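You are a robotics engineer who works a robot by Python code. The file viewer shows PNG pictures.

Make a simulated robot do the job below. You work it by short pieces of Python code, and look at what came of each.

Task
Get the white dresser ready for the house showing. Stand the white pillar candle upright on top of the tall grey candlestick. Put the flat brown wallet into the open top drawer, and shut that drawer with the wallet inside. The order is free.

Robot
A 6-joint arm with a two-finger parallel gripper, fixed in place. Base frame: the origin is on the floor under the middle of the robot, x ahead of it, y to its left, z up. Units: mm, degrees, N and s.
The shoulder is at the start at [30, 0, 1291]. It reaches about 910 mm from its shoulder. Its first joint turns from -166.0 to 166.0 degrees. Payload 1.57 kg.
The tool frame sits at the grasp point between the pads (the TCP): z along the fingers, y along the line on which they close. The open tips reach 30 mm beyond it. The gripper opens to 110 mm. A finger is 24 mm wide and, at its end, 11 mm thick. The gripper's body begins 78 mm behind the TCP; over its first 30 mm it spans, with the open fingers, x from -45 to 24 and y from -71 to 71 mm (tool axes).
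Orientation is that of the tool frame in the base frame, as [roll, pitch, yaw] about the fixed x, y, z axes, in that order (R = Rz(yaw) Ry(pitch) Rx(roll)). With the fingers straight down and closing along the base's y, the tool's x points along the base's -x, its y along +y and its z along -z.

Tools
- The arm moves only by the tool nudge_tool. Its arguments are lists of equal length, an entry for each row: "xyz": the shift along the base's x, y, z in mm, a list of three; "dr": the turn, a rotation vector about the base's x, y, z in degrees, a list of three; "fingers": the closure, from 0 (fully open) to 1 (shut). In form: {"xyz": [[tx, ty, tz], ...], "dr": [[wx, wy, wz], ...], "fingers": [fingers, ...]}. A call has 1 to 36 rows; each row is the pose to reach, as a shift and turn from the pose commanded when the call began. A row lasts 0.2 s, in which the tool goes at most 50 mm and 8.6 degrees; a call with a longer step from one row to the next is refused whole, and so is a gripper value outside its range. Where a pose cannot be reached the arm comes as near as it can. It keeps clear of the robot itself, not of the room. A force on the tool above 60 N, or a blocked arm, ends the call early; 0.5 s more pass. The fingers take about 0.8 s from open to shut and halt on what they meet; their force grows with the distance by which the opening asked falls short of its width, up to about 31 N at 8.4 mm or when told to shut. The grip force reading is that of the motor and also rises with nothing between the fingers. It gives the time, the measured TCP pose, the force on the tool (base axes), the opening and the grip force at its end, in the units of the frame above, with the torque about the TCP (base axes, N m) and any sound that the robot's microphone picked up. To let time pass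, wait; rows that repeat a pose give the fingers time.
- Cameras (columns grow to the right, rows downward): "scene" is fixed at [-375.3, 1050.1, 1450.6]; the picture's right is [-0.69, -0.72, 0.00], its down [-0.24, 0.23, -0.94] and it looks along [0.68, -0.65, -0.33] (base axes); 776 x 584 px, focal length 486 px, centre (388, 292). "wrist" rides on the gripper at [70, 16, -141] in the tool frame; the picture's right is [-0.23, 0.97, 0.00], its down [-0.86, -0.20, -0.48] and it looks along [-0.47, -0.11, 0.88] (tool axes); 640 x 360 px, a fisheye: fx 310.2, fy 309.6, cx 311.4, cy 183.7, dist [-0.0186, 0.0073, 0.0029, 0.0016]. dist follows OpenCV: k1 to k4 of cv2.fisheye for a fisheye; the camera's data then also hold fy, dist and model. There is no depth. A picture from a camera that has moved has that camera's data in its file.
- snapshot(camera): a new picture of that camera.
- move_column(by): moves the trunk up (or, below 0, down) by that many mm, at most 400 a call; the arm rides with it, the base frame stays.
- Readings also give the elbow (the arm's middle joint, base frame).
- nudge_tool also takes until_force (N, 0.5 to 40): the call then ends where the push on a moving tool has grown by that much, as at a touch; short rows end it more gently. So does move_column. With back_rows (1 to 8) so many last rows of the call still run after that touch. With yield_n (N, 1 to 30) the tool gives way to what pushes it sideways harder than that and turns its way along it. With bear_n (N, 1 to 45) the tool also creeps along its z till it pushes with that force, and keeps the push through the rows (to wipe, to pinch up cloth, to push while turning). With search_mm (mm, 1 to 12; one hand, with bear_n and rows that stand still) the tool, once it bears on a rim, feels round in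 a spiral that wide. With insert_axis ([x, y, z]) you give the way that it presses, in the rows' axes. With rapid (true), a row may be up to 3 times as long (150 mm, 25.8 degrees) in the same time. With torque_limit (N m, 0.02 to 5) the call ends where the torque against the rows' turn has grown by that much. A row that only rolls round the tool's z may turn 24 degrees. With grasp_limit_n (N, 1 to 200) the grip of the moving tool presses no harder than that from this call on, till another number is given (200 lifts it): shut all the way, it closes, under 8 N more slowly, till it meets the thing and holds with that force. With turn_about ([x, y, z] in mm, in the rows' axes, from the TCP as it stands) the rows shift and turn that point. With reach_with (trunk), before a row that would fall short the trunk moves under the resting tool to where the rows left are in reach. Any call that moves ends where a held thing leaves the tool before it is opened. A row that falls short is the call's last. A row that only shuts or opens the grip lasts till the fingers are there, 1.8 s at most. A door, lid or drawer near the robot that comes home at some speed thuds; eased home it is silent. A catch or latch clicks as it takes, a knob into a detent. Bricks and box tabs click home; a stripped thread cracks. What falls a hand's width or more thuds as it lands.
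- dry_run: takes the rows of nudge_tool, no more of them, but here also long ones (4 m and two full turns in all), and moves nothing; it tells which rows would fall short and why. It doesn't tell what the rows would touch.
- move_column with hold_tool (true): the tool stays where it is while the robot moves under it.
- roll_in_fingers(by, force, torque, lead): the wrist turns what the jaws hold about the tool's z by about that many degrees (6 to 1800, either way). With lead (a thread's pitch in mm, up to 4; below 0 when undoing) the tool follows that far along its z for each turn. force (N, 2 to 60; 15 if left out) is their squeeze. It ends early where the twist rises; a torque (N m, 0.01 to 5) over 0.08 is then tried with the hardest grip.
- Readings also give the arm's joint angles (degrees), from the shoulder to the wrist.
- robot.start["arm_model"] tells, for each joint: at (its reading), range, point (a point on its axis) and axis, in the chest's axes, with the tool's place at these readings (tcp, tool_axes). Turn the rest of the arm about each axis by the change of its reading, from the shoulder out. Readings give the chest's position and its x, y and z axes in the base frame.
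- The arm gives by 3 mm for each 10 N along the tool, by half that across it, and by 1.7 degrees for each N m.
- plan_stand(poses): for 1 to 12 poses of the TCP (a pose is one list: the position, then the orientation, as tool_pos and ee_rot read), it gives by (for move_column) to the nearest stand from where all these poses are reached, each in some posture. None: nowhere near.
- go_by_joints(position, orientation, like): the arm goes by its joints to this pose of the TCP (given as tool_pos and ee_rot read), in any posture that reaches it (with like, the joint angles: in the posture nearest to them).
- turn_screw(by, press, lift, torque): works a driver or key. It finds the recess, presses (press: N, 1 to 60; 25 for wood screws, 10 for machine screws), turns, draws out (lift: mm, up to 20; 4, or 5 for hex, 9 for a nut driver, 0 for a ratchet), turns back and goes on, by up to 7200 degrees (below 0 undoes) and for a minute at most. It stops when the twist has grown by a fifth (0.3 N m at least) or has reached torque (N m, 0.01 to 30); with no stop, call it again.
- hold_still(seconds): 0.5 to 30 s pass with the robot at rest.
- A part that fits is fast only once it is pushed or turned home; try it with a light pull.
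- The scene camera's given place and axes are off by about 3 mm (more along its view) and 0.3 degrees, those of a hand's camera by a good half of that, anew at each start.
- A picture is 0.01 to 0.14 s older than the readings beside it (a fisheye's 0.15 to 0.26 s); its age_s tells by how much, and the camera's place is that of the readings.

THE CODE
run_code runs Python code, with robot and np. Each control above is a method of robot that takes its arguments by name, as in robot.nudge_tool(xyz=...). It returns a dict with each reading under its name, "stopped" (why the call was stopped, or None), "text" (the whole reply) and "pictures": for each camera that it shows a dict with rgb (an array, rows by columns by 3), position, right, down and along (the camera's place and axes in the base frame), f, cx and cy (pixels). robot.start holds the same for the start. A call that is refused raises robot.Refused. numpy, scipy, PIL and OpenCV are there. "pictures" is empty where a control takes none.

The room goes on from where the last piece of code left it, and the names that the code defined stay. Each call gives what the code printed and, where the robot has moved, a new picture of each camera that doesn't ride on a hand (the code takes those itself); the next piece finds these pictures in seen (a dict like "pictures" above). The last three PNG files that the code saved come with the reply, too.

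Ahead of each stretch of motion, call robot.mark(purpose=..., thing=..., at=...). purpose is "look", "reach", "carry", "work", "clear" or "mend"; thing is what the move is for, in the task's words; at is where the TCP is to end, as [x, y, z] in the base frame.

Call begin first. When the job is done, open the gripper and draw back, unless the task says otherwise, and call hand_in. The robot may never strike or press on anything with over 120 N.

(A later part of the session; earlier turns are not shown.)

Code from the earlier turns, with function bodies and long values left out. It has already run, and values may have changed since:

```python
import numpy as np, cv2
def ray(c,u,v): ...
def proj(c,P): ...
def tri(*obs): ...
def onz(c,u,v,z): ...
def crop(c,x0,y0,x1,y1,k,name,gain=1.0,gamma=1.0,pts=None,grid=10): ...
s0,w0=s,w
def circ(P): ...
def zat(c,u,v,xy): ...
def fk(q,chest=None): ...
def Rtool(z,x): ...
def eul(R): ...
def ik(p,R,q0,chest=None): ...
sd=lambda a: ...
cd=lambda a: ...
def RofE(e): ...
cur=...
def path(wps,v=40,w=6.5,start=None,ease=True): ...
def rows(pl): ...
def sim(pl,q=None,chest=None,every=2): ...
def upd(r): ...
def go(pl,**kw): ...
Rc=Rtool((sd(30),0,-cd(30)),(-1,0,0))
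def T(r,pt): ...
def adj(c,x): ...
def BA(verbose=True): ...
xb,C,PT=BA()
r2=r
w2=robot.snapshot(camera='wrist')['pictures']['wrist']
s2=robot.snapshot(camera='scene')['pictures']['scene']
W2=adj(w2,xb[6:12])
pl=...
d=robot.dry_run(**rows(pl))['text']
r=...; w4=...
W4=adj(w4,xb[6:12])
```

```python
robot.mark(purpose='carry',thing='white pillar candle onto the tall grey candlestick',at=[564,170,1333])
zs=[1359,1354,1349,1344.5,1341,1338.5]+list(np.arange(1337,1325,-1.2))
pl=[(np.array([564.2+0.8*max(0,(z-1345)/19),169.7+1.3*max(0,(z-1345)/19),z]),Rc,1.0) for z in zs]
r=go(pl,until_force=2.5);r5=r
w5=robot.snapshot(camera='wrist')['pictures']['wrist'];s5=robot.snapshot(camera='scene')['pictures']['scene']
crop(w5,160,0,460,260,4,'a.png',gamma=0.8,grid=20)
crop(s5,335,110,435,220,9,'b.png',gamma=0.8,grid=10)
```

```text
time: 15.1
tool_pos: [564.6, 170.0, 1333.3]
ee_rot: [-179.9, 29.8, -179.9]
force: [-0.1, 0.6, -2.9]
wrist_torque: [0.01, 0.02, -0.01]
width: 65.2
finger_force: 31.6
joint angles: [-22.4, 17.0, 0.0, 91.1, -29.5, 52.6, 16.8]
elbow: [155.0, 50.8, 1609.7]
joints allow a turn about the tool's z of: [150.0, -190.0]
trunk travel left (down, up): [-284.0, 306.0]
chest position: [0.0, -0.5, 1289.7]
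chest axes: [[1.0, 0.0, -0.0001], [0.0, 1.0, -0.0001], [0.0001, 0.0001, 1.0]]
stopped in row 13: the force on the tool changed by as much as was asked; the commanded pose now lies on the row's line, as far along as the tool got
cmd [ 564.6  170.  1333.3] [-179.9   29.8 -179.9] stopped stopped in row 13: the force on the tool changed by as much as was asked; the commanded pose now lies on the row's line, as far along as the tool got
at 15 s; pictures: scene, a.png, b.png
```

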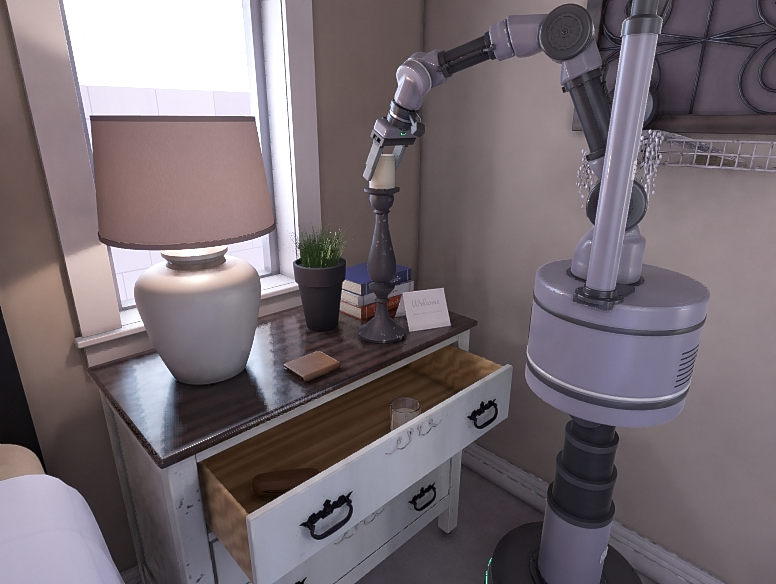

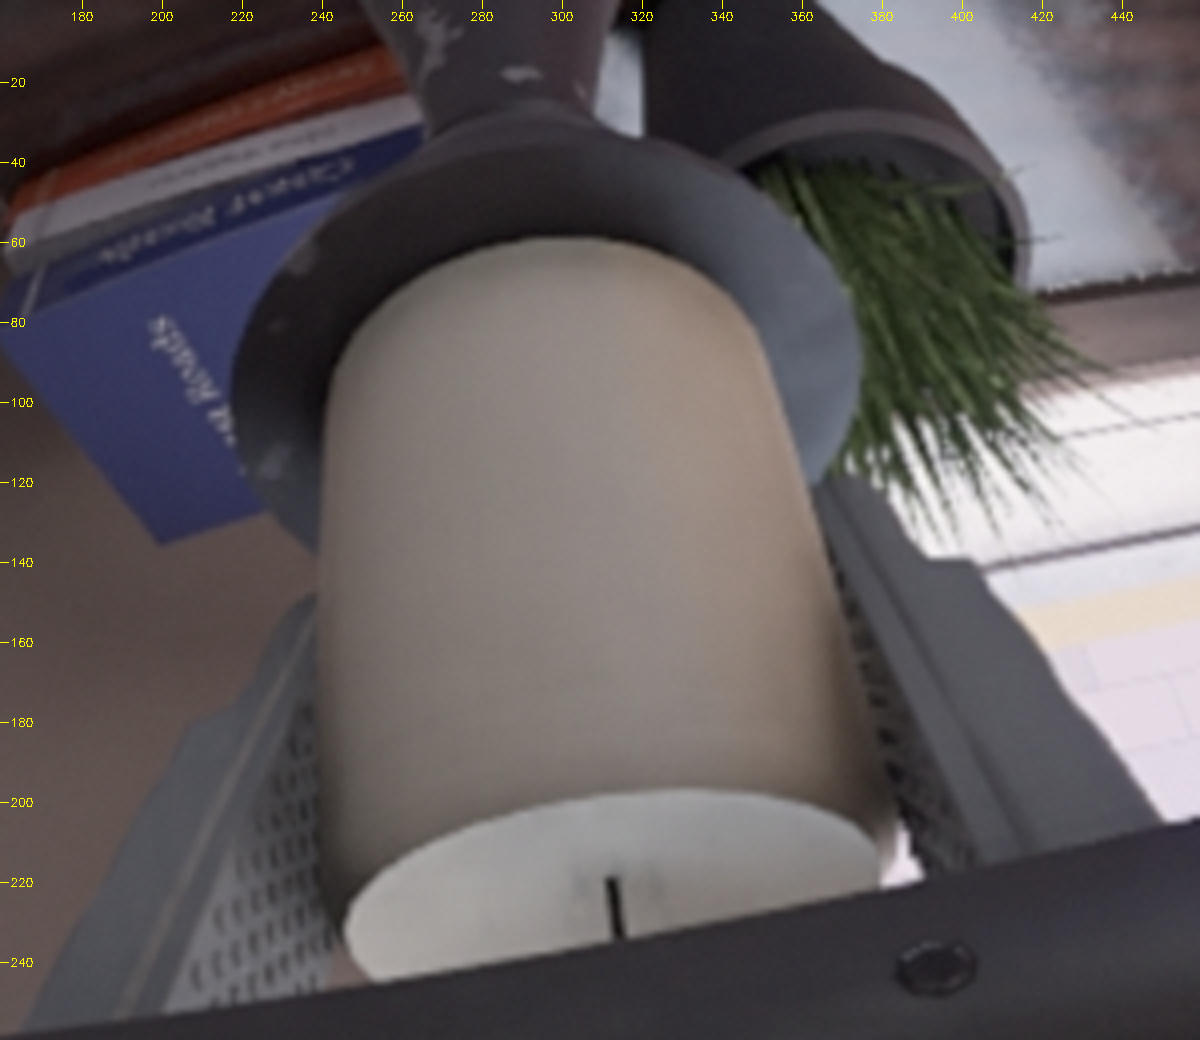

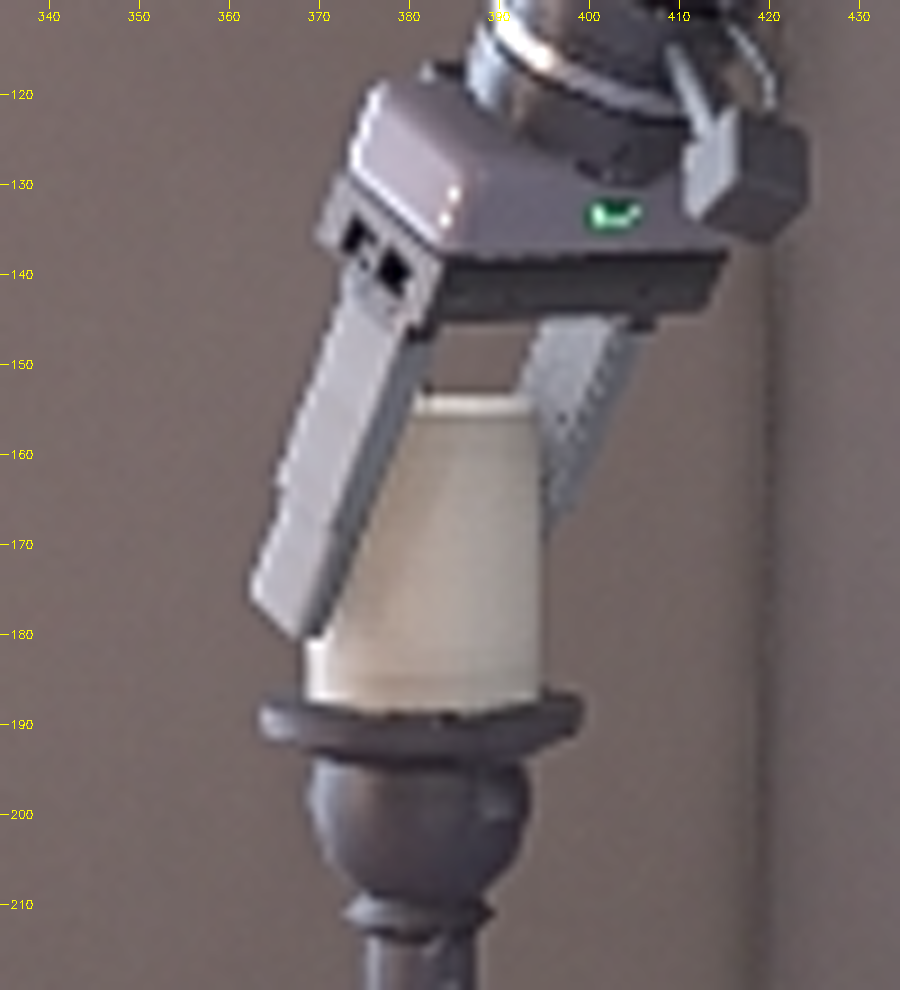

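```python
def RD(th,az): # tool leaning th toward azimuth az, camera on the rear side
    return Rtool((sd(th)*cd(az),sd(th)*sd(az),-cd(th)),(-cd(az),-sd(az),0))
for th,dz in [(15,0),(13,0),(12,-100),(12,-200)]:
    print('=== th',th,'trunk',dz)
    ch=np.array(cur['chest'])+[0,0,dz]
    S=dict(p=np.array([529,440,896.]),R=RD(th,90),f=1)
    q,e=ik(S['p'],S['R'],[-37,86,0,38,2,56,-78],ch)
    pl=path([((515,425,950),RD(th,85),1),((420,330,975),RD(th,35),1),((360,170,950),RD(th,3),1),((358,85,890),RD(th,0),1),((375,80,790),RD(th,0),1),((410,80,680),RD(th,0),1)],start=S)
    sim(pl,q,ch,every=2)
```

```text
=== th 15 trunk 0
0 [527. 437. 907.] [-37.  82.   0.  44.   3.  53. -77.] dq 5 err 0.0 elb/wr [[305.0, 208.0, 1300.0], [526.0, 375.0, 1142.0]]
2 [508. 418. 955.] [-37.  69.   0.  65.   6.  43. -69.] dq 12 err 0.0 elb/wr [[295.0, 201.0, 1380.0], [499.0, 355.0, 1190.0]]
4 [482. 395. 966.] [-38.  61.   0.  80.   9.  31. -53.] dq 8 err 0.0 elb/wr [[280.0, 196.0, 1424.0], [459.0, 337.0, 1201.0]]
6 [458. 375. 972.] [-39.  56.   0.  91.   7.  22. -34.] dq 10 err 0.0 elb/wr [[266.0, 193.0, 1451.0], [424.0, 323.0, 1207.0]]
8 [436. 351. 975.] [-41.  52.   0. 100.  -0.  15. -10.] dq 13 err 0.0 elb/wr [[253.0, 190.0, 1472.0], [390.0, 308.0, 1209.0]]
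10 [412. 316. 975.] [-41.  49.   0. 109. -23.   9.  28.] dq 22 err 0.0 elb/wr [[242.0, 184.0, 1489.0], [358.0, 284.0, 1209.0]]
12 [387. 267. 969.] [-40.  46.   0. 120. -87.   6. 105.] dq 44 err 0.0 elb/wr [[239.0, 174.0, 1502.0], [327.0, 247.0, 1204.0]]
14 [364. 198. 957.] [ -35.   45.    0.  130. -142.   13.  165.] dq 23 err 0.0 elb/wr [[250.0, 156.0, 1504.0], [301.0, 192.0, 1192.0]]
16 [359. 125. 930.] [ -25.   50.    0.  135. -168.   23.  180.] dq 11 err 0.0 elb/wr [[289.0, 120.0, 1484.0], [296.0, 123.0, 1165.0]]
18 [359.  83. 870.] [ -17.   62.    0.  132. -179.   33.  180.] dq 7 err 0.0 elb/wr [[335.0, 95.0, 1421.0], [297.0, 83.0, 1104.0]]
20 [374.  80. 793.] [ -16.   75.    0.  120. -181.   35.  179.] dq 7 err 0.0 elb/wr [[358.0, 93.0, 1342.0], [311.0, 80.0, 1027.0]]
22 [396.  80. 717.] [ -15.   87.    0.  105. -179.   31.  179.] dq 8 err 0.0 elb/wr [[363.0, 88.0, 1269.0], [333.0, 80.0, 952.0]]
24 [410.  80. 680.] [ -14.   93.    0.   96. -178.   28.  178.] dq 3 err 0.0 elb/wr [[360.0, 83.0, 1233.0], [347.0, 80.0, 915.0]]
=== th 13 trunk 0
0 [527. 437. 907.] [-38.  83.   0.  41.  -1.  56. -75.] dq 5 err 0.0 elb/wr [[303.0, 211.0, 1293.0], [526.0, 383.0, 1144.0]]
2 [508. 418. 955.] [-38.  69.   0.  62.   2.  46. -66.] dq 12 err 0.0 elb/wr [[294.0, 204.0, 1376.0], [500.0, 363.0, 1192.0]]
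4 [482. 395. 966.] [-39.  62.   0.  78.   4.  35. -50.] dq 8 err 0.0 elb/wr [[280.0, 199.0, 1420.0], [462.0, 344.0, 1203.0]]
6 [458. 375. 972.] [-40.  57.   0.  89.   3.  26. -32.] dq 10 err 0.0 elb/wr [[266.0, 195.0, 1448.0], [428.0, 330.0, 1209.0]]
8 [436. 351. 975.] [-41.  53.   0.  98.  -3.  19. -10.] dq 12 err 0.0 elb/wr [[254.0, 191.0, 1469.0], [396.0, 313.0, 1211.0]]
10 [412. 316. 975.] [-41.  49.   0. 108. -15.  13.  19.] dq 15 err 0.0 elb/wr [[244.0, 184.0, 1488.0], [365.0, 289.0, 1211.0]]
12 [387. 267. 969.] [-39.  46.   0. 118. -54.   7.  72.] dq 32 err 0.0 elb/wr [[241.0, 173.0, 1501.0], [335.0, 250.0, 1206.0]]
14 [364. 198. 957.] [ -35.   45.    0.  129. -133.   10.  157.] dq 38 err 0.0 elb/wr [[252.0, 153.0, 1505.0], [309.0, 193.0, 1194.0]]
16 [359. 125. 930.] [ -24.   49.    0.  134. -166.   19.  180.] dq 13 err 0.0 elb/wr [[289.0, 117.0, 1486.0], [304.0, 124.0, 1167.0]]
18 [359.  83. 870.] [ -17.   61.    0.  131. -178.   29.  181.] dq 7 err 0.0 elb/wr [[334.0, 92.0, 1424.0], [305.0, 83.0, 1106.0]]
20 [374.  80. 793.] [ -16.   75.    0.  119. -180.   31.  180.] dq 7 err 0.0 elb/wr [[358.0, 91.0, 1346.0], [320.0, 80.0, 1029.0]]
22 [396.  80. 717.] [ -15.   87.    0.  104. -179.   27.  180.] dq 8 err 0.0 elb/wr [[364.0, 86.0, 1272.0], [341.0, 80.0, 954.0]]
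24 [410.  80. 680.] [ -14.   93.    0.   95. -177.   24.  179.] dq 3 err 0.0 elb/wr [[361.0, 81.0, 1236.0], [355.0, 80.0, 917.0]]
=== th 12 trunk -100
0 [527. 437. 907.] [-38.  71.   0.  49.  -5.  63. -75.] dq 3 err 0.0 elb/wr [[295.0, 206.0, 1269.0], [526.0, 387.0, 1145.0]]
2 [508. 418. 955.] [-38.  59.   0.  64.  -4.  57. -66.] dq 10 err 0.0 elb/wr [[276.0, 192.0, 1336.0], [500.0, 368.0, 1192.0]]
4 [482. 395. 966.] [-39.  51.   0.  79.  -3.  47. -49.] dq 8 err 0.0 elb/wr [[255.0, 181.0, 1378.0], [464.0, 348.0, 1204.0]]
6 [458. 375. 972.] [-40.  45.   0.  89.  -4.  40. -31.] dq 9 err 0.0 elb/wr [[237.0, 172.0, 1405.0], [430.0, 333.0, 1210.0]]
8 [436. 351. 975.] [-41.  40.   0.  98.  -7.  34. -12.] dq 10 err 0.0 elb/wr [[220.0, 163.0, 1427.0], [399.0, 316.0, 1212.0]]
10 [412. 316. 975.] [-41.  36.   0. 108. -12.  28.   7.] dq 10 err 0.0 elb/wr [[205.0, 150.0, 1447.0], [368.0, 291.0, 1212.0]]
12 [387. 267. 969.] [-39.  31.   0. 119. -19.  22.  28.] dq 11 err 0.0 elb/wr [[192.0, 132.0, 1464.0], [339.0, 251.0, 1207.0]]
14 [364. 198. 957.] [-34.  28.   0. 131. -31.  14.  52.] dq 12 err 0.0 elb/wr [[189.0, 108.0, 1476.0], [314.0, 193.0, 1195.0]]
16 [359. 125. 930.] [-24.  30.   0. 138. -77.   6.  96.] dq 34 err 0.0 elb/wr [[214.0, 82.0, 1470.0], [308.0, 124.0, 1168.0]]
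18 [359.  83. 870.] [ -17.   41.    0.  139. -166.   14.  176.] dq 22 err 0.0 elb/wr [[273.0, 72.0, 1424.0], [309.0, 83.0, 1107.0]]
20 [374.  80. 793.] [ -15.   56.    0.  130. -176.   22.  180.] dq 7 err 0.0 elb/wr [[325.0, 80.0, 1349.0], [324.0, 80.0, 1030.0]]
22 [396.  80. 717.] [ -14.   70.    0.  118. -177.   23.  180.] dq 7 err 0.0 elb/wr [[354.0, 82.0, 1273.0], [346.0, 80.0, 955.0]]
24 [410.  80. 680.] [ -14.   76.    0.  111. -177.   22.  180.] dq 2 err 0.0 elb/wr [[362.0, 81.0, 1237.0], [359.0, 80.0, 918.0]]
=== th 12 trunk -200
0 [527. 437. 907.] [-38.  62.   0.  48. -10.  74. -76.] dq 2 err 0.0 elb/wr [[282.0, 196.0, 1220.0], [526.0, 387.0, 1145.0]]
2 [508. 418. 955.] [-38.  51.   0.  61. -10.  70. -67.] dq 9 err 0.0 elb/wr [[258.0, 178.0, 1277.0], [500.0, 368.0, 1192.0]]
4 [482. 395. 966.] [-39.  42.   0.  75.  -9.  61. -51.] dq 8 err 0.0 elb/wr [[232.0, 162.0, 1318.0], [464.0, 348.0, 1204.0]]
6 [458. 375. 972.] [-40.  36.   0.  85. -10.  55. -34.] dq 9 err 0.0 elb/wr [[209.0, 148.0, 1345.0], [430.0, 333.0, 1210.0]]
8 [436. 351. 975.] [-41.  31.   0.  95. -12.  50. -16.] dq 9 err 0.0 elb/wr [[187.0, 134.0, 1366.0], [399.0, 316.0, 1212.0]]
10 [412. 316. 975.] [-41.  25.   0. 104. -15.  45.   1.] dq 8 err 0.0 elb/wr [[165.0, 116.0, 1385.0], [368.0, 291.0, 1212.0]]
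12 [387. 267. 969.] [-39.  19.   0. 115. -18.  40.  17.] dq 8 err 0.0 elb/wr [[143.0, 92.0, 1402.0], [339.0, 251.0, 1207.0]]
14 [364. 198. 957.] [-34.  13.   0. 127. -20.  34.  30.] dq 6 err 0.0 elb/wr [[124.0, 64.0, 1416.0], [314.0, 193.0, 1195.0]]
16 [359. 125. 930.] [-24.  12.   0. 136. -19.  25.  28.] dq 6 err 0.0 elb/wr [[127.0, 43.0, 1418.0], [308.0, 124.0, 1168.0]]
18 [359.  83. 870.] [-17.  21.   0. 141. -29.   9.  41.] dq 13 err 0.0 elb/wr [[181.0, 45.0, 1397.0], [309.0, 83.0, 1107.0]]
20 [374.  80. 793.] [ -15.   37.    0.  137. -153.    8.  164.] dq 59 err 0.0 elb/wr [[258.0, 62.0, 1342.0], [324.0, 80.0, 1030.0]]
22 [396.  80. 717.] [ -14.   52.    0.  129. -170.   15.  177.] dq 7 err 0.0 elb/wr [[314.0, 72.0, 1272.0], [346.0, 80.0, 955.0]]
24 [410.  80. 680.] [ -14.   59.    0.  123. -172.   16.  178.] dq 2 err 0.0 elb/wr [[334.0, 74.0, 1236.0], [359.0, 80.0, 918.0]]
at 15 s; pictures: none, as the robot has not moved
```

```python
robot.mark(purpose='clear',thing='white pillar candle',at=[470,178,1345])
cur['p']=np.array([564.2,169.7,1333.0]);cur['R']=Rc
r=go([(cur['p']+[0,0,-0.5],Rc,0.6),(cur['p']+[0,0,-0.5],Rc,0.4),(cur['p']+[0,0,-0.5],Rc,0.25),(cur['p']+[0,0,-0.5],Rc,0.1)])
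w6=robot.snapshot(camera='wrist')['pictures']['wrist'];s6=robot.snapshot(camera='scene')['pictures']['scene']
crop(w6,160,0,460,260,3,'a.png',gamma=0.8,grid=20)
crop(s6,335,110,435,220,7,'b.png',gamma=0.8,grid=10)
def plane(c,a,b):
    o,d1=ray(c,*a);_,d2=ray(c,*b);n=np.cross(d1,d2);n/=np.linalg.norm(n);return n,n@o
def line_at(p1,p2,axis,val):
    A=np.array([p1[0],p2[0],np.eye(3)[axis]]);return np.linalg.solve(A,[p1[1],p2[1],val]).round(1)
print('floor/side',[line_at(plane(C['s'],(408,367),(456,391.5)),plane(C['w0'],(207,130),(214.5,154.5)),0,x) for x in (350,450,550)])
crop(w0,175,100,255,185,10,'c.png',gamma=0.6)
```

```text
time: 16.2
tool_pos: [565.0, 170.2, 1332.9]
ee_rot: [-179.9, 29.8, -179.9]
force: [0.2, -0.2, 0.8]
mean force: [-0.13, 0.1, 0.46]
wrist_torque: [0.03, -0.01, 0.01]
width: 99.2
finger_force: 0.1
joint angles: [-22.4, 17.0, 0.0, 91.2, -29.3, 52.4, 16.8]
elbow: [155.0, 50.8, 1609.7]
joints allow a turn about the tool's z of: [150.0, -190.0]
trunk travel left (down, up): [-284.0, 306.0]
chest position: [-0.1, -0.6, 1289.8]
chest axes: [[1.0, 0.0, 0.0], [0.0, 1.0, 0.0], [0.0, 0.0, 1.0]]
cmd [ 564.2  169.7 1332.5] [180.  30. 180.] stopped None
floor/side [array([350. , -30.7, 641.2]), array([450. , -38.2, 637.5]), array([550. , -45.7, 633.8])]
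at 16 s; pictures: scene, a.png, b.png, c.png
```

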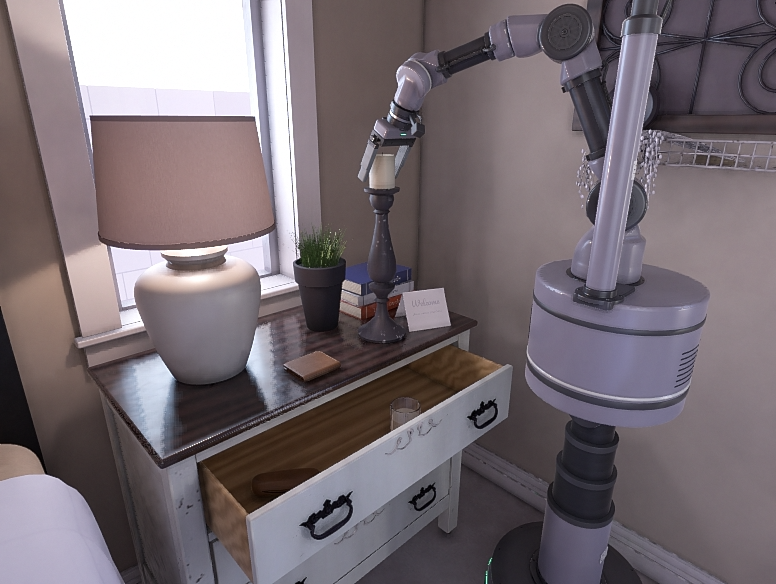

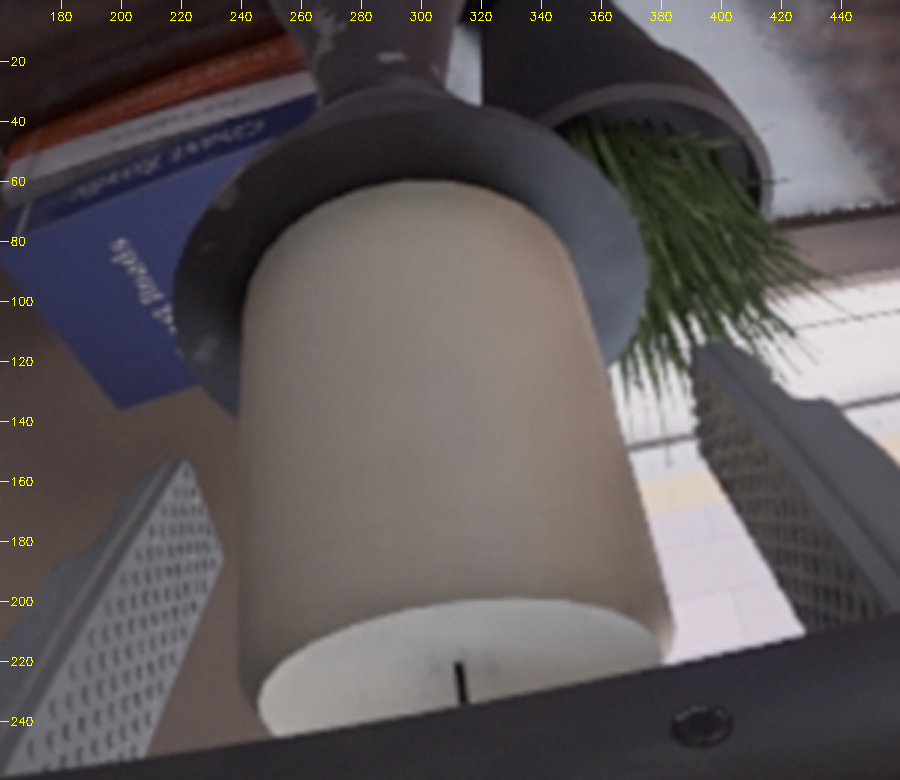

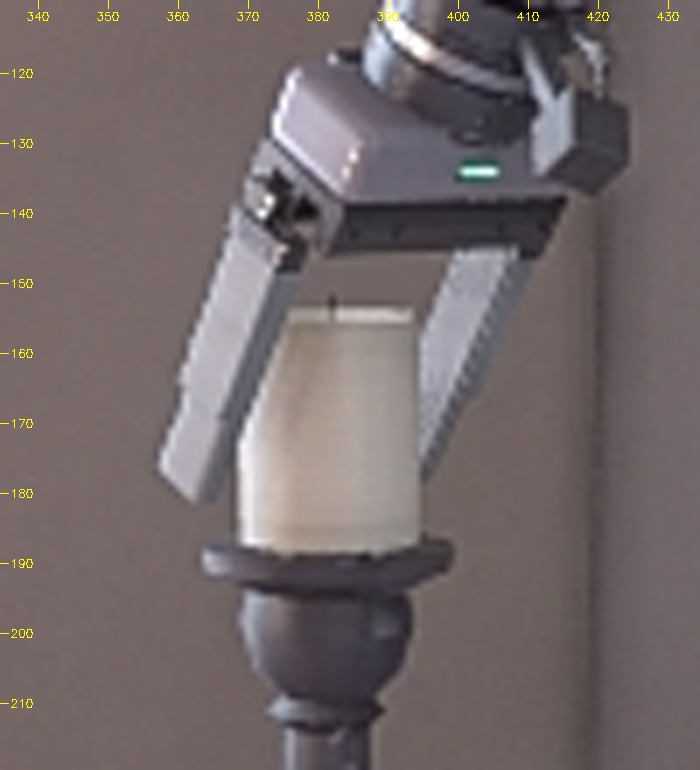

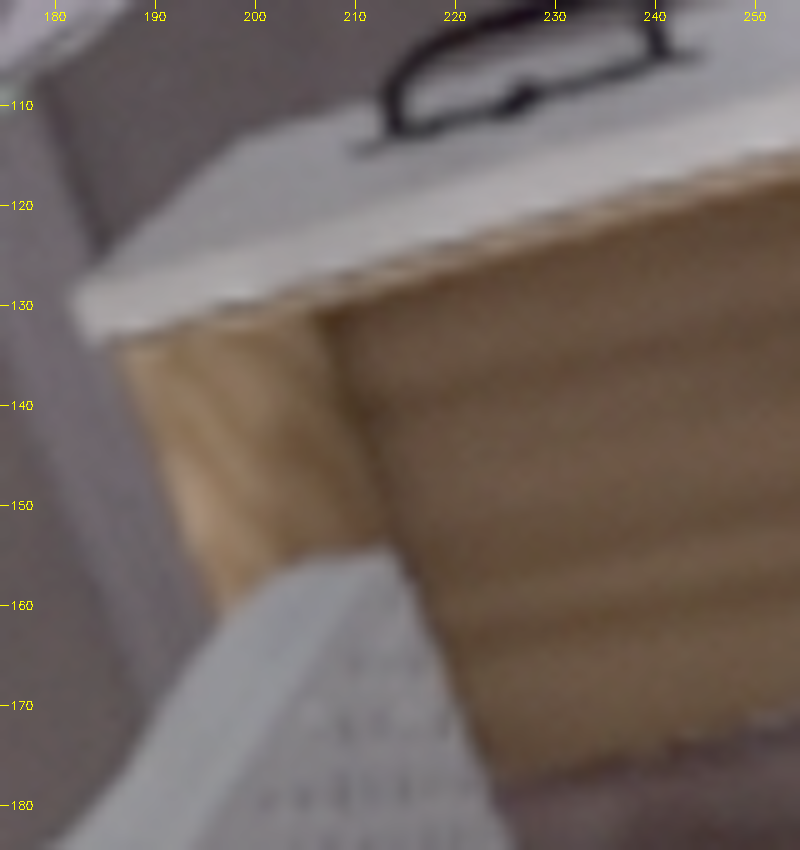

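```python
Rw=RD(10,90)
pl1=path([((515,170,1342),Rc,0.0),((462,190,1345),RD(28,3),0.0),((435,290,1260),RD(22,28),0),((490,395,1070),RD(13,70),0),((529,420,968),Rw,0)],v=38,w=6.5)
print(len(pl1));sim(pl1,every=2)
d=robot.dry_run(**rows(pl1+[(np.array([529,432,897.]),Rw,0)]))['text'];print(d)
```

```text
19
0 [ 553.  170. 1335.] [-23.  15.   0.  93. -30.  52.  18.] dq 2 err 0.0 elb/wr [[145.0, 48.0, 1612.0], [432.0, 170.0, 1546.0]]
2 [ 492.  174. 1344.] [-27.   6.   0. 103. -32.  52.  22.] dq 6 err 0.0 elb/wr [[95.0, 32.0, 1627.0], [372.0, 173.0, 1555.0]]
4 [ 447.  221. 1330.] [-33.   5.   0. 107. -28.  53.  18.] dq 4 err 0.0 elb/wr [[84.0, 35.0, 1629.0], [342.0, 203.0, 1548.0]]
6 [ 437.  269. 1284.] [-36.  10.   0. 107. -21.  47.   8.] dq 5 err 0.0 elb/wr [[108.0, 57.0, 1621.0], [347.0, 234.0, 1507.0]]
8 [ 437.  309. 1235.] [-38.  18.   0. 105. -13.  42.  -6.] dq 7 err 0.0 elb/wr [[141.0, 86.0, 1605.0], [366.0, 261.0, 1463.0]]
10 [ 450.  344. 1182.] [-38.  28.   0.  99.  -6.  41. -22.] dq 8 err 0.0 elb/wr [[183.0, 120.0, 1574.0], [399.0, 290.0, 1413.0]]
12 [ 471.  374. 1124.] [-38.  40.   0.  89.  -3.  44. -38.] dq 8 err 0.0 elb/wr [[226.0, 153.0, 1528.0], [438.0, 320.0, 1359.0]]
14 [ 492.  397. 1064.] [-38.  52.   0.  76.  -2.  48. -53.] dq 7 err 0.0 elb/wr [[262.0, 180.0, 1470.0], [475.0, 346.0, 1301.0]]
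16 [ 516.  414. 1001.] [-37.  66.   0.  60.  -4.  55. -68.] dq 9 err 0.0 elb/wr [[291.0, 199.0, 1396.0], [511.0, 368.0, 1239.0]]
18 [529. 420. 968.] [-37.  74.   0.  49.  -6.  60. -75.] dq 4 err 0.0 elb/wr [[301.0, 205.0, 1348.0], [529.0, 378.0, 1207.0]]
every row is in reach
at 16 s; pictures: scene
```

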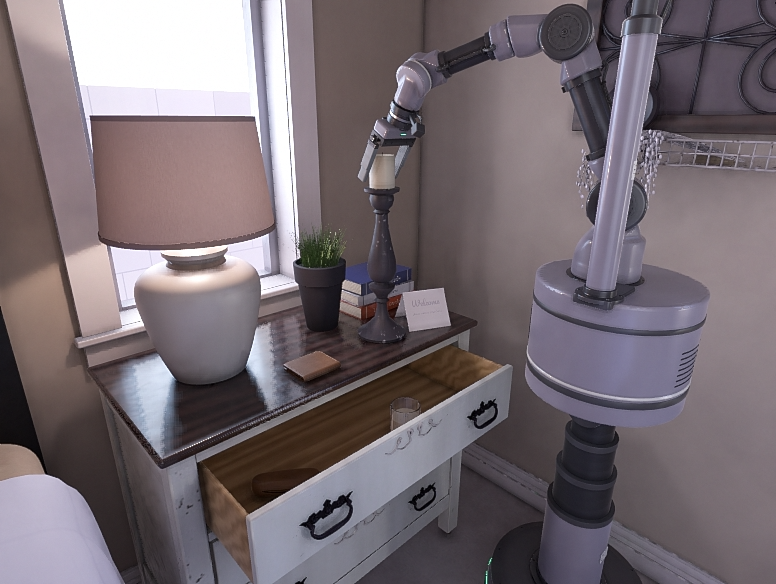

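```python
robot.mark(purpose='reach',thing='flat brown wallet',at=[529,432,897])
r=go(pl1);r7=r
w7=robot.snapshot(camera='wrist')['pictures']['wrist'];s7=robot.snapshot(camera='scene')['pictures']['scene']
crop(w7,160,0,480,240,4,'a.png',gamma=0.8,grid=20)
crop(s7,260,240,400,390,7,'b.png',gamma=0.8,grid=10)
```

```text
time: 20.6
tool_pos: [527.1, 421.2, 969.3]
ee_rot: [-179.8, 10.1, -89.8]
force: [-0.1, -1.0, 0.0]
wrist_torque: [0.01, -0.02, -0.01]
width: 110.1
finger_force: 0.1
joint angles: [-37.3, 73.7, 0.0, 49.7, -5.8, 59.5, -74.8]
elbow: [302.3, 203.9, 1352.2]
joints allow a turn about the tool's z of: [240.0, -90.0]
trunk travel left (down, up): [-284.0, 306.0]
chest position: [-0.1, -0.6, 1289.8]
chest axes: [[1.0, 0.0, 0.0], [0.0, 1.0, 0.0], [0.0, 0.0, 1.0]]
cmd [529. 420. 968.] [-180.   10.  -90.] stopped None
at 21 s; pictures: scene, a.png, b.png
```

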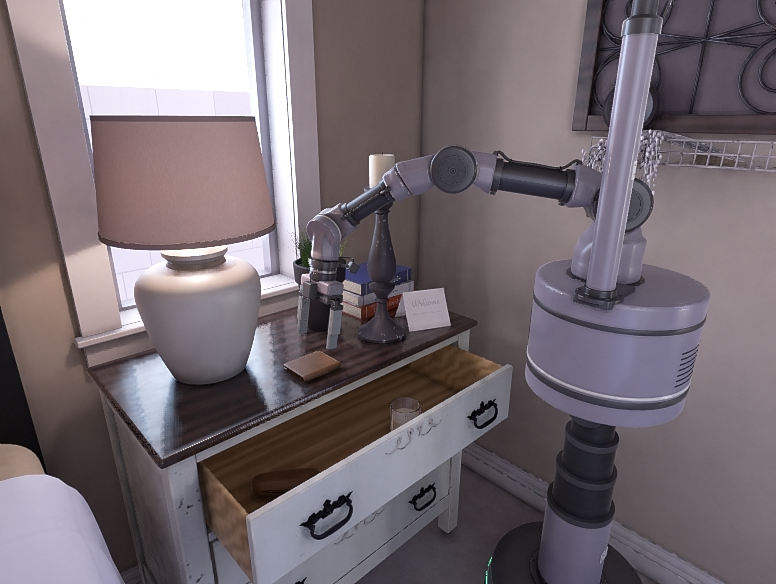

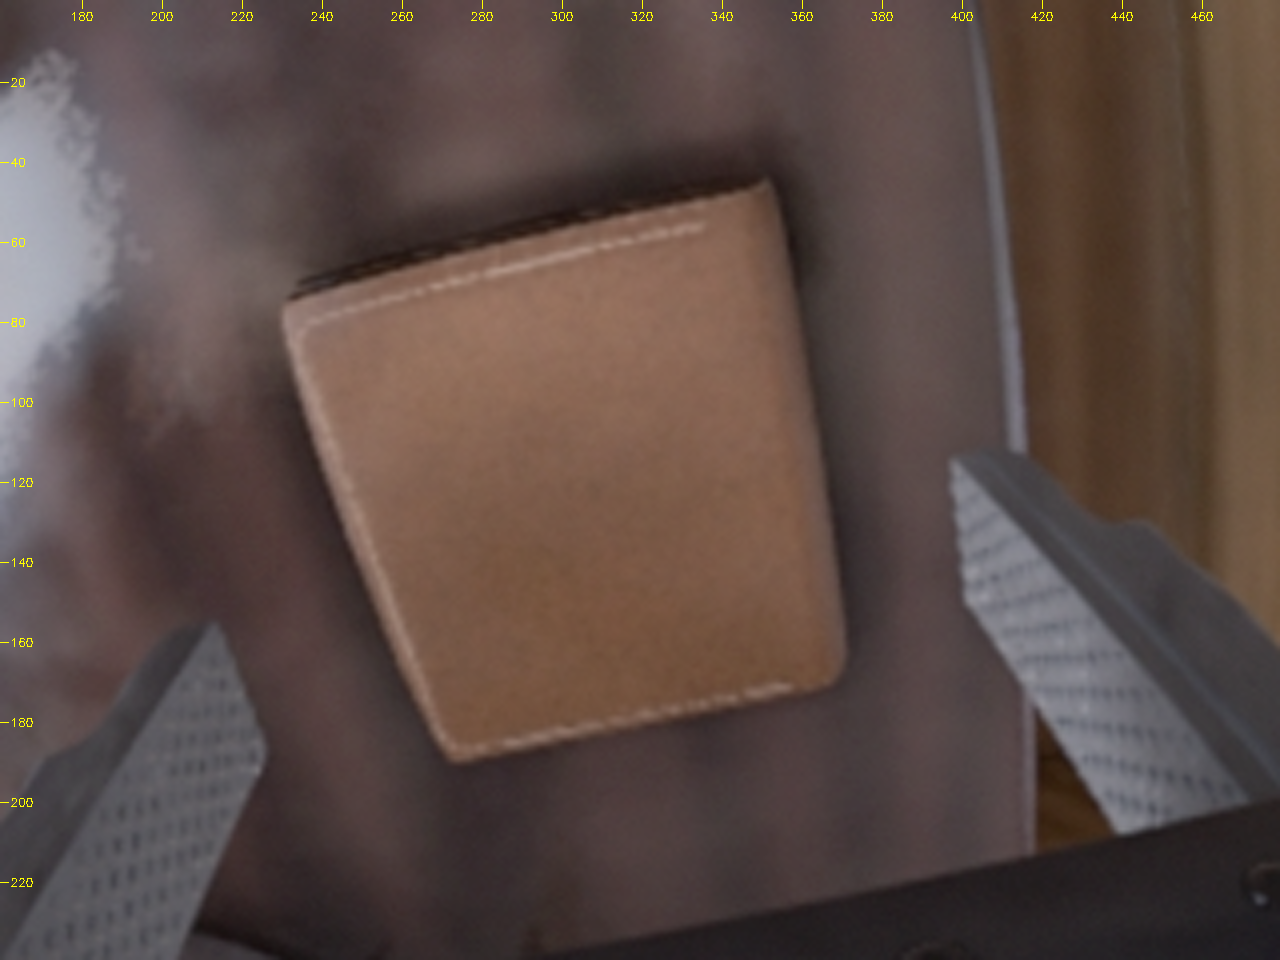

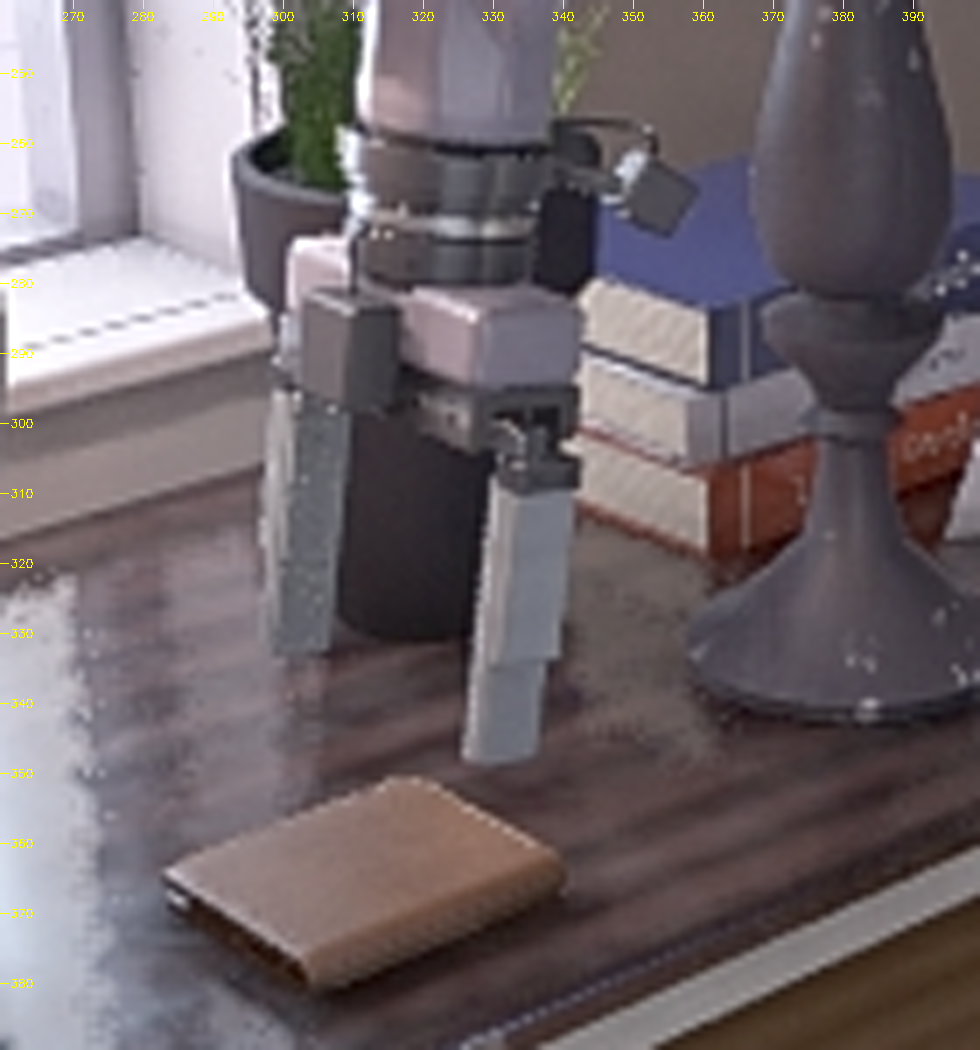

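```python
W7=adj(w7,xb[6:12])
for n,(u,v),z in [('b-',(229.5,75.5),881),('b+',(271,191),881),('f-',(353,44),875),('f+',(372,168),873),('fmid',(363.5,105),873),('bmid',(247.5,135),881)]: print(n,onz(W7,u,v,z))
print(tri((W7,229.5,75.5),(C['s'],317,349.8),(C['w1'],379,51),(W2,428,73)))
print(tri((W7,271,191),(C['s'],282.5,364.5),(C['w1'],483,39.5),(W2,572,60.5)))
print('edge',[onz(W7,u,v,857) for u,v in [(405,0),(412,60),(416,110),(419,200)]])
import itertools
def cambox(h=12,d=24):
    rt=np.array([-0.23,0.97,0]);dn=np.array([-0.86,-0.2,-0.48]);al=np.array([-0.47,-0.11,0.88])
    return np.array([np.array([70,16,-141])+a*h*rt+b*h*dn-c*d*al for a in(-1,1) for b in(-1,1) for c in (0,1)])
S=C['s']
crop(s7,335,250,375,285,20,'a.png',gamma=0.7,pts=proj(S,T(r7,cambox(10,20))))
crop(s5,400,110,440,145,20,'b.png',gamma=0.7,pts=proj(S,T(r5,cambox(10,20))))
crop(w7,0,0,640,360,2,'c.png',gamma=0.7,grid=20)
```

```text
b- [571.4 384.4 881. ]
b+ [573.1 495.9 881. ]
f- [479.9 384.6 875. ]
f+ [480.  499.4 873. ]
fmid [479.6 436.  873. ]
bmid [574.3 435.8 881. ]
(array([574.3, 387.4, 880.2]), [3.7, 3.9, 1.1, 1.0])
(array([573.1, 497.9, 881.4]), [1.9, 1.9, 1.3, 2.0])
edge [array([431. , 359.7, 857. ]), array([431.2, 410.6, 857. ]), array([431. , 457.7, 857. ]), array([429.8, 568. , 857. ])]
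at 21 s; pictures: a.png, b.png, c.png
```

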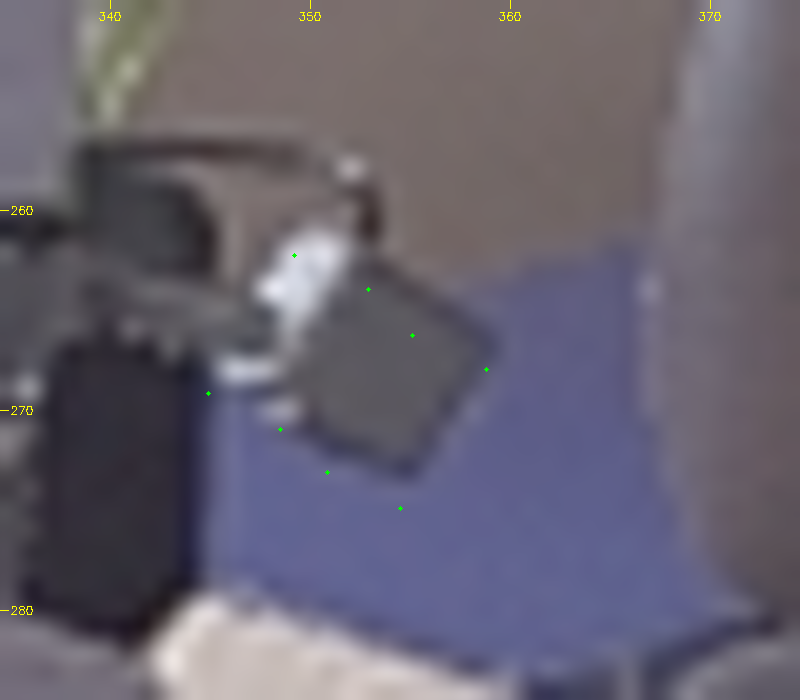

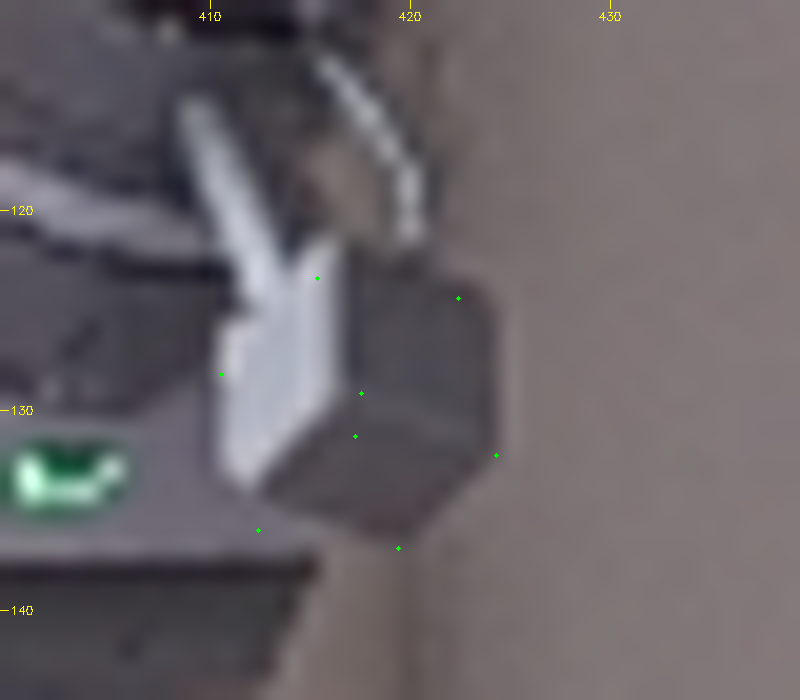

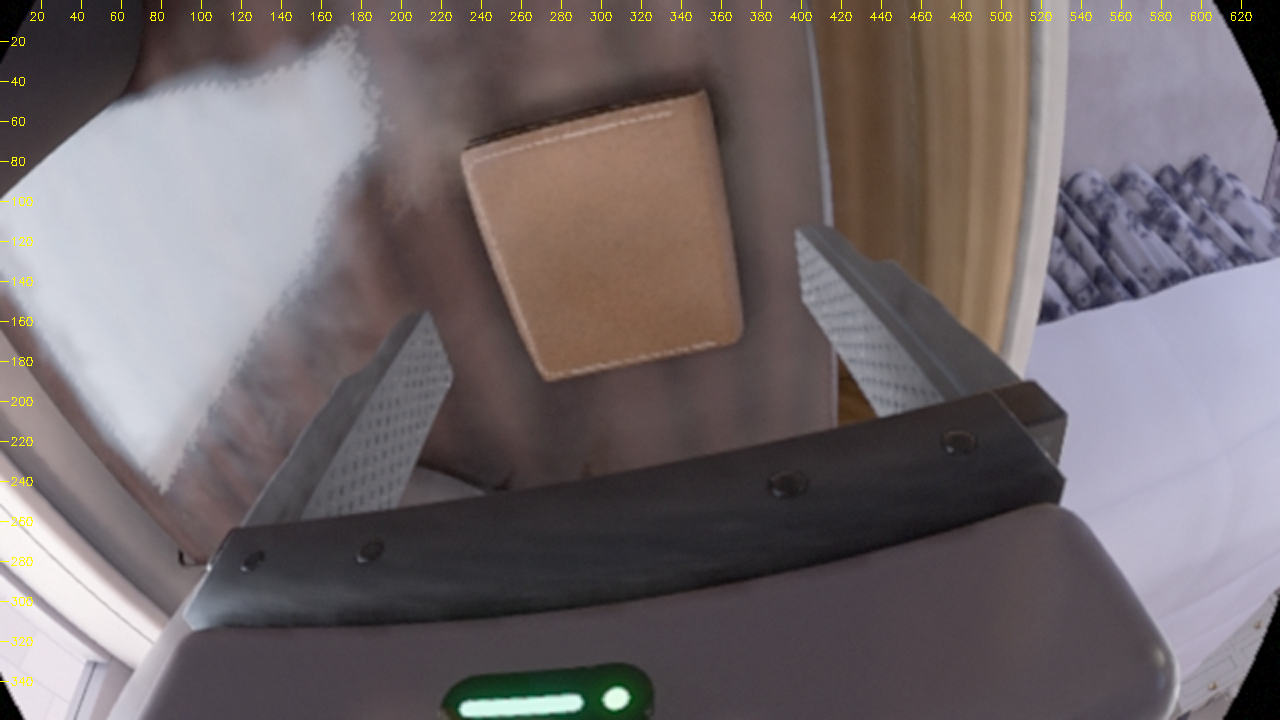

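```python
robot.mark(purpose='reach',thing='flat brown wallet',at=[527,434,897])
pl=path([((527.5,434,896.5),Rw,0)],v=18)
r=go(pl);r8=r
w8=robot.snapshot(camera='wrist')['pictures']['wrist'];s8=robot.snapshot(camera='scene')['pictures']['scene']
crop(w8,160,20,480,260,4,'a.png',gamma=0.8,grid=20)
crop(s8,270,300,370,390,10,'b.png',gamma=0.8,grid=10)
```

```text
time: 22.3
tool_pos: [527.3, 434.7, 896.4]
ee_rot: [-179.9, 10.0, -89.9]
force: [0.5, -0.6, -0.2]
wrist_torque: [0.03, 0.0, 0.01]
width: 110.1
finger_force: 0.1
joint angles: [-38.3, 87.0, 0.0, 34.8, -6.6, 61.2, -73.9]
elbow: [300.3, 214.7, 1269.2]
joints allow a turn about the tool's z of: [240.0, -90.0]
trunk travel left (down, up): [-284.0, 306.0]
chest position: [-0.1, -0.5, 1289.8]
chest axes: [[1.0, 0.0, 0.0], [0.0, 1.0, -0.0001], [0.0, 0.0001, 1.0]]
cmd [527.5 434.  896.5] [180.  10. -90.] stopped None
at 22 s; pictures: scene, a.png, b.png
```

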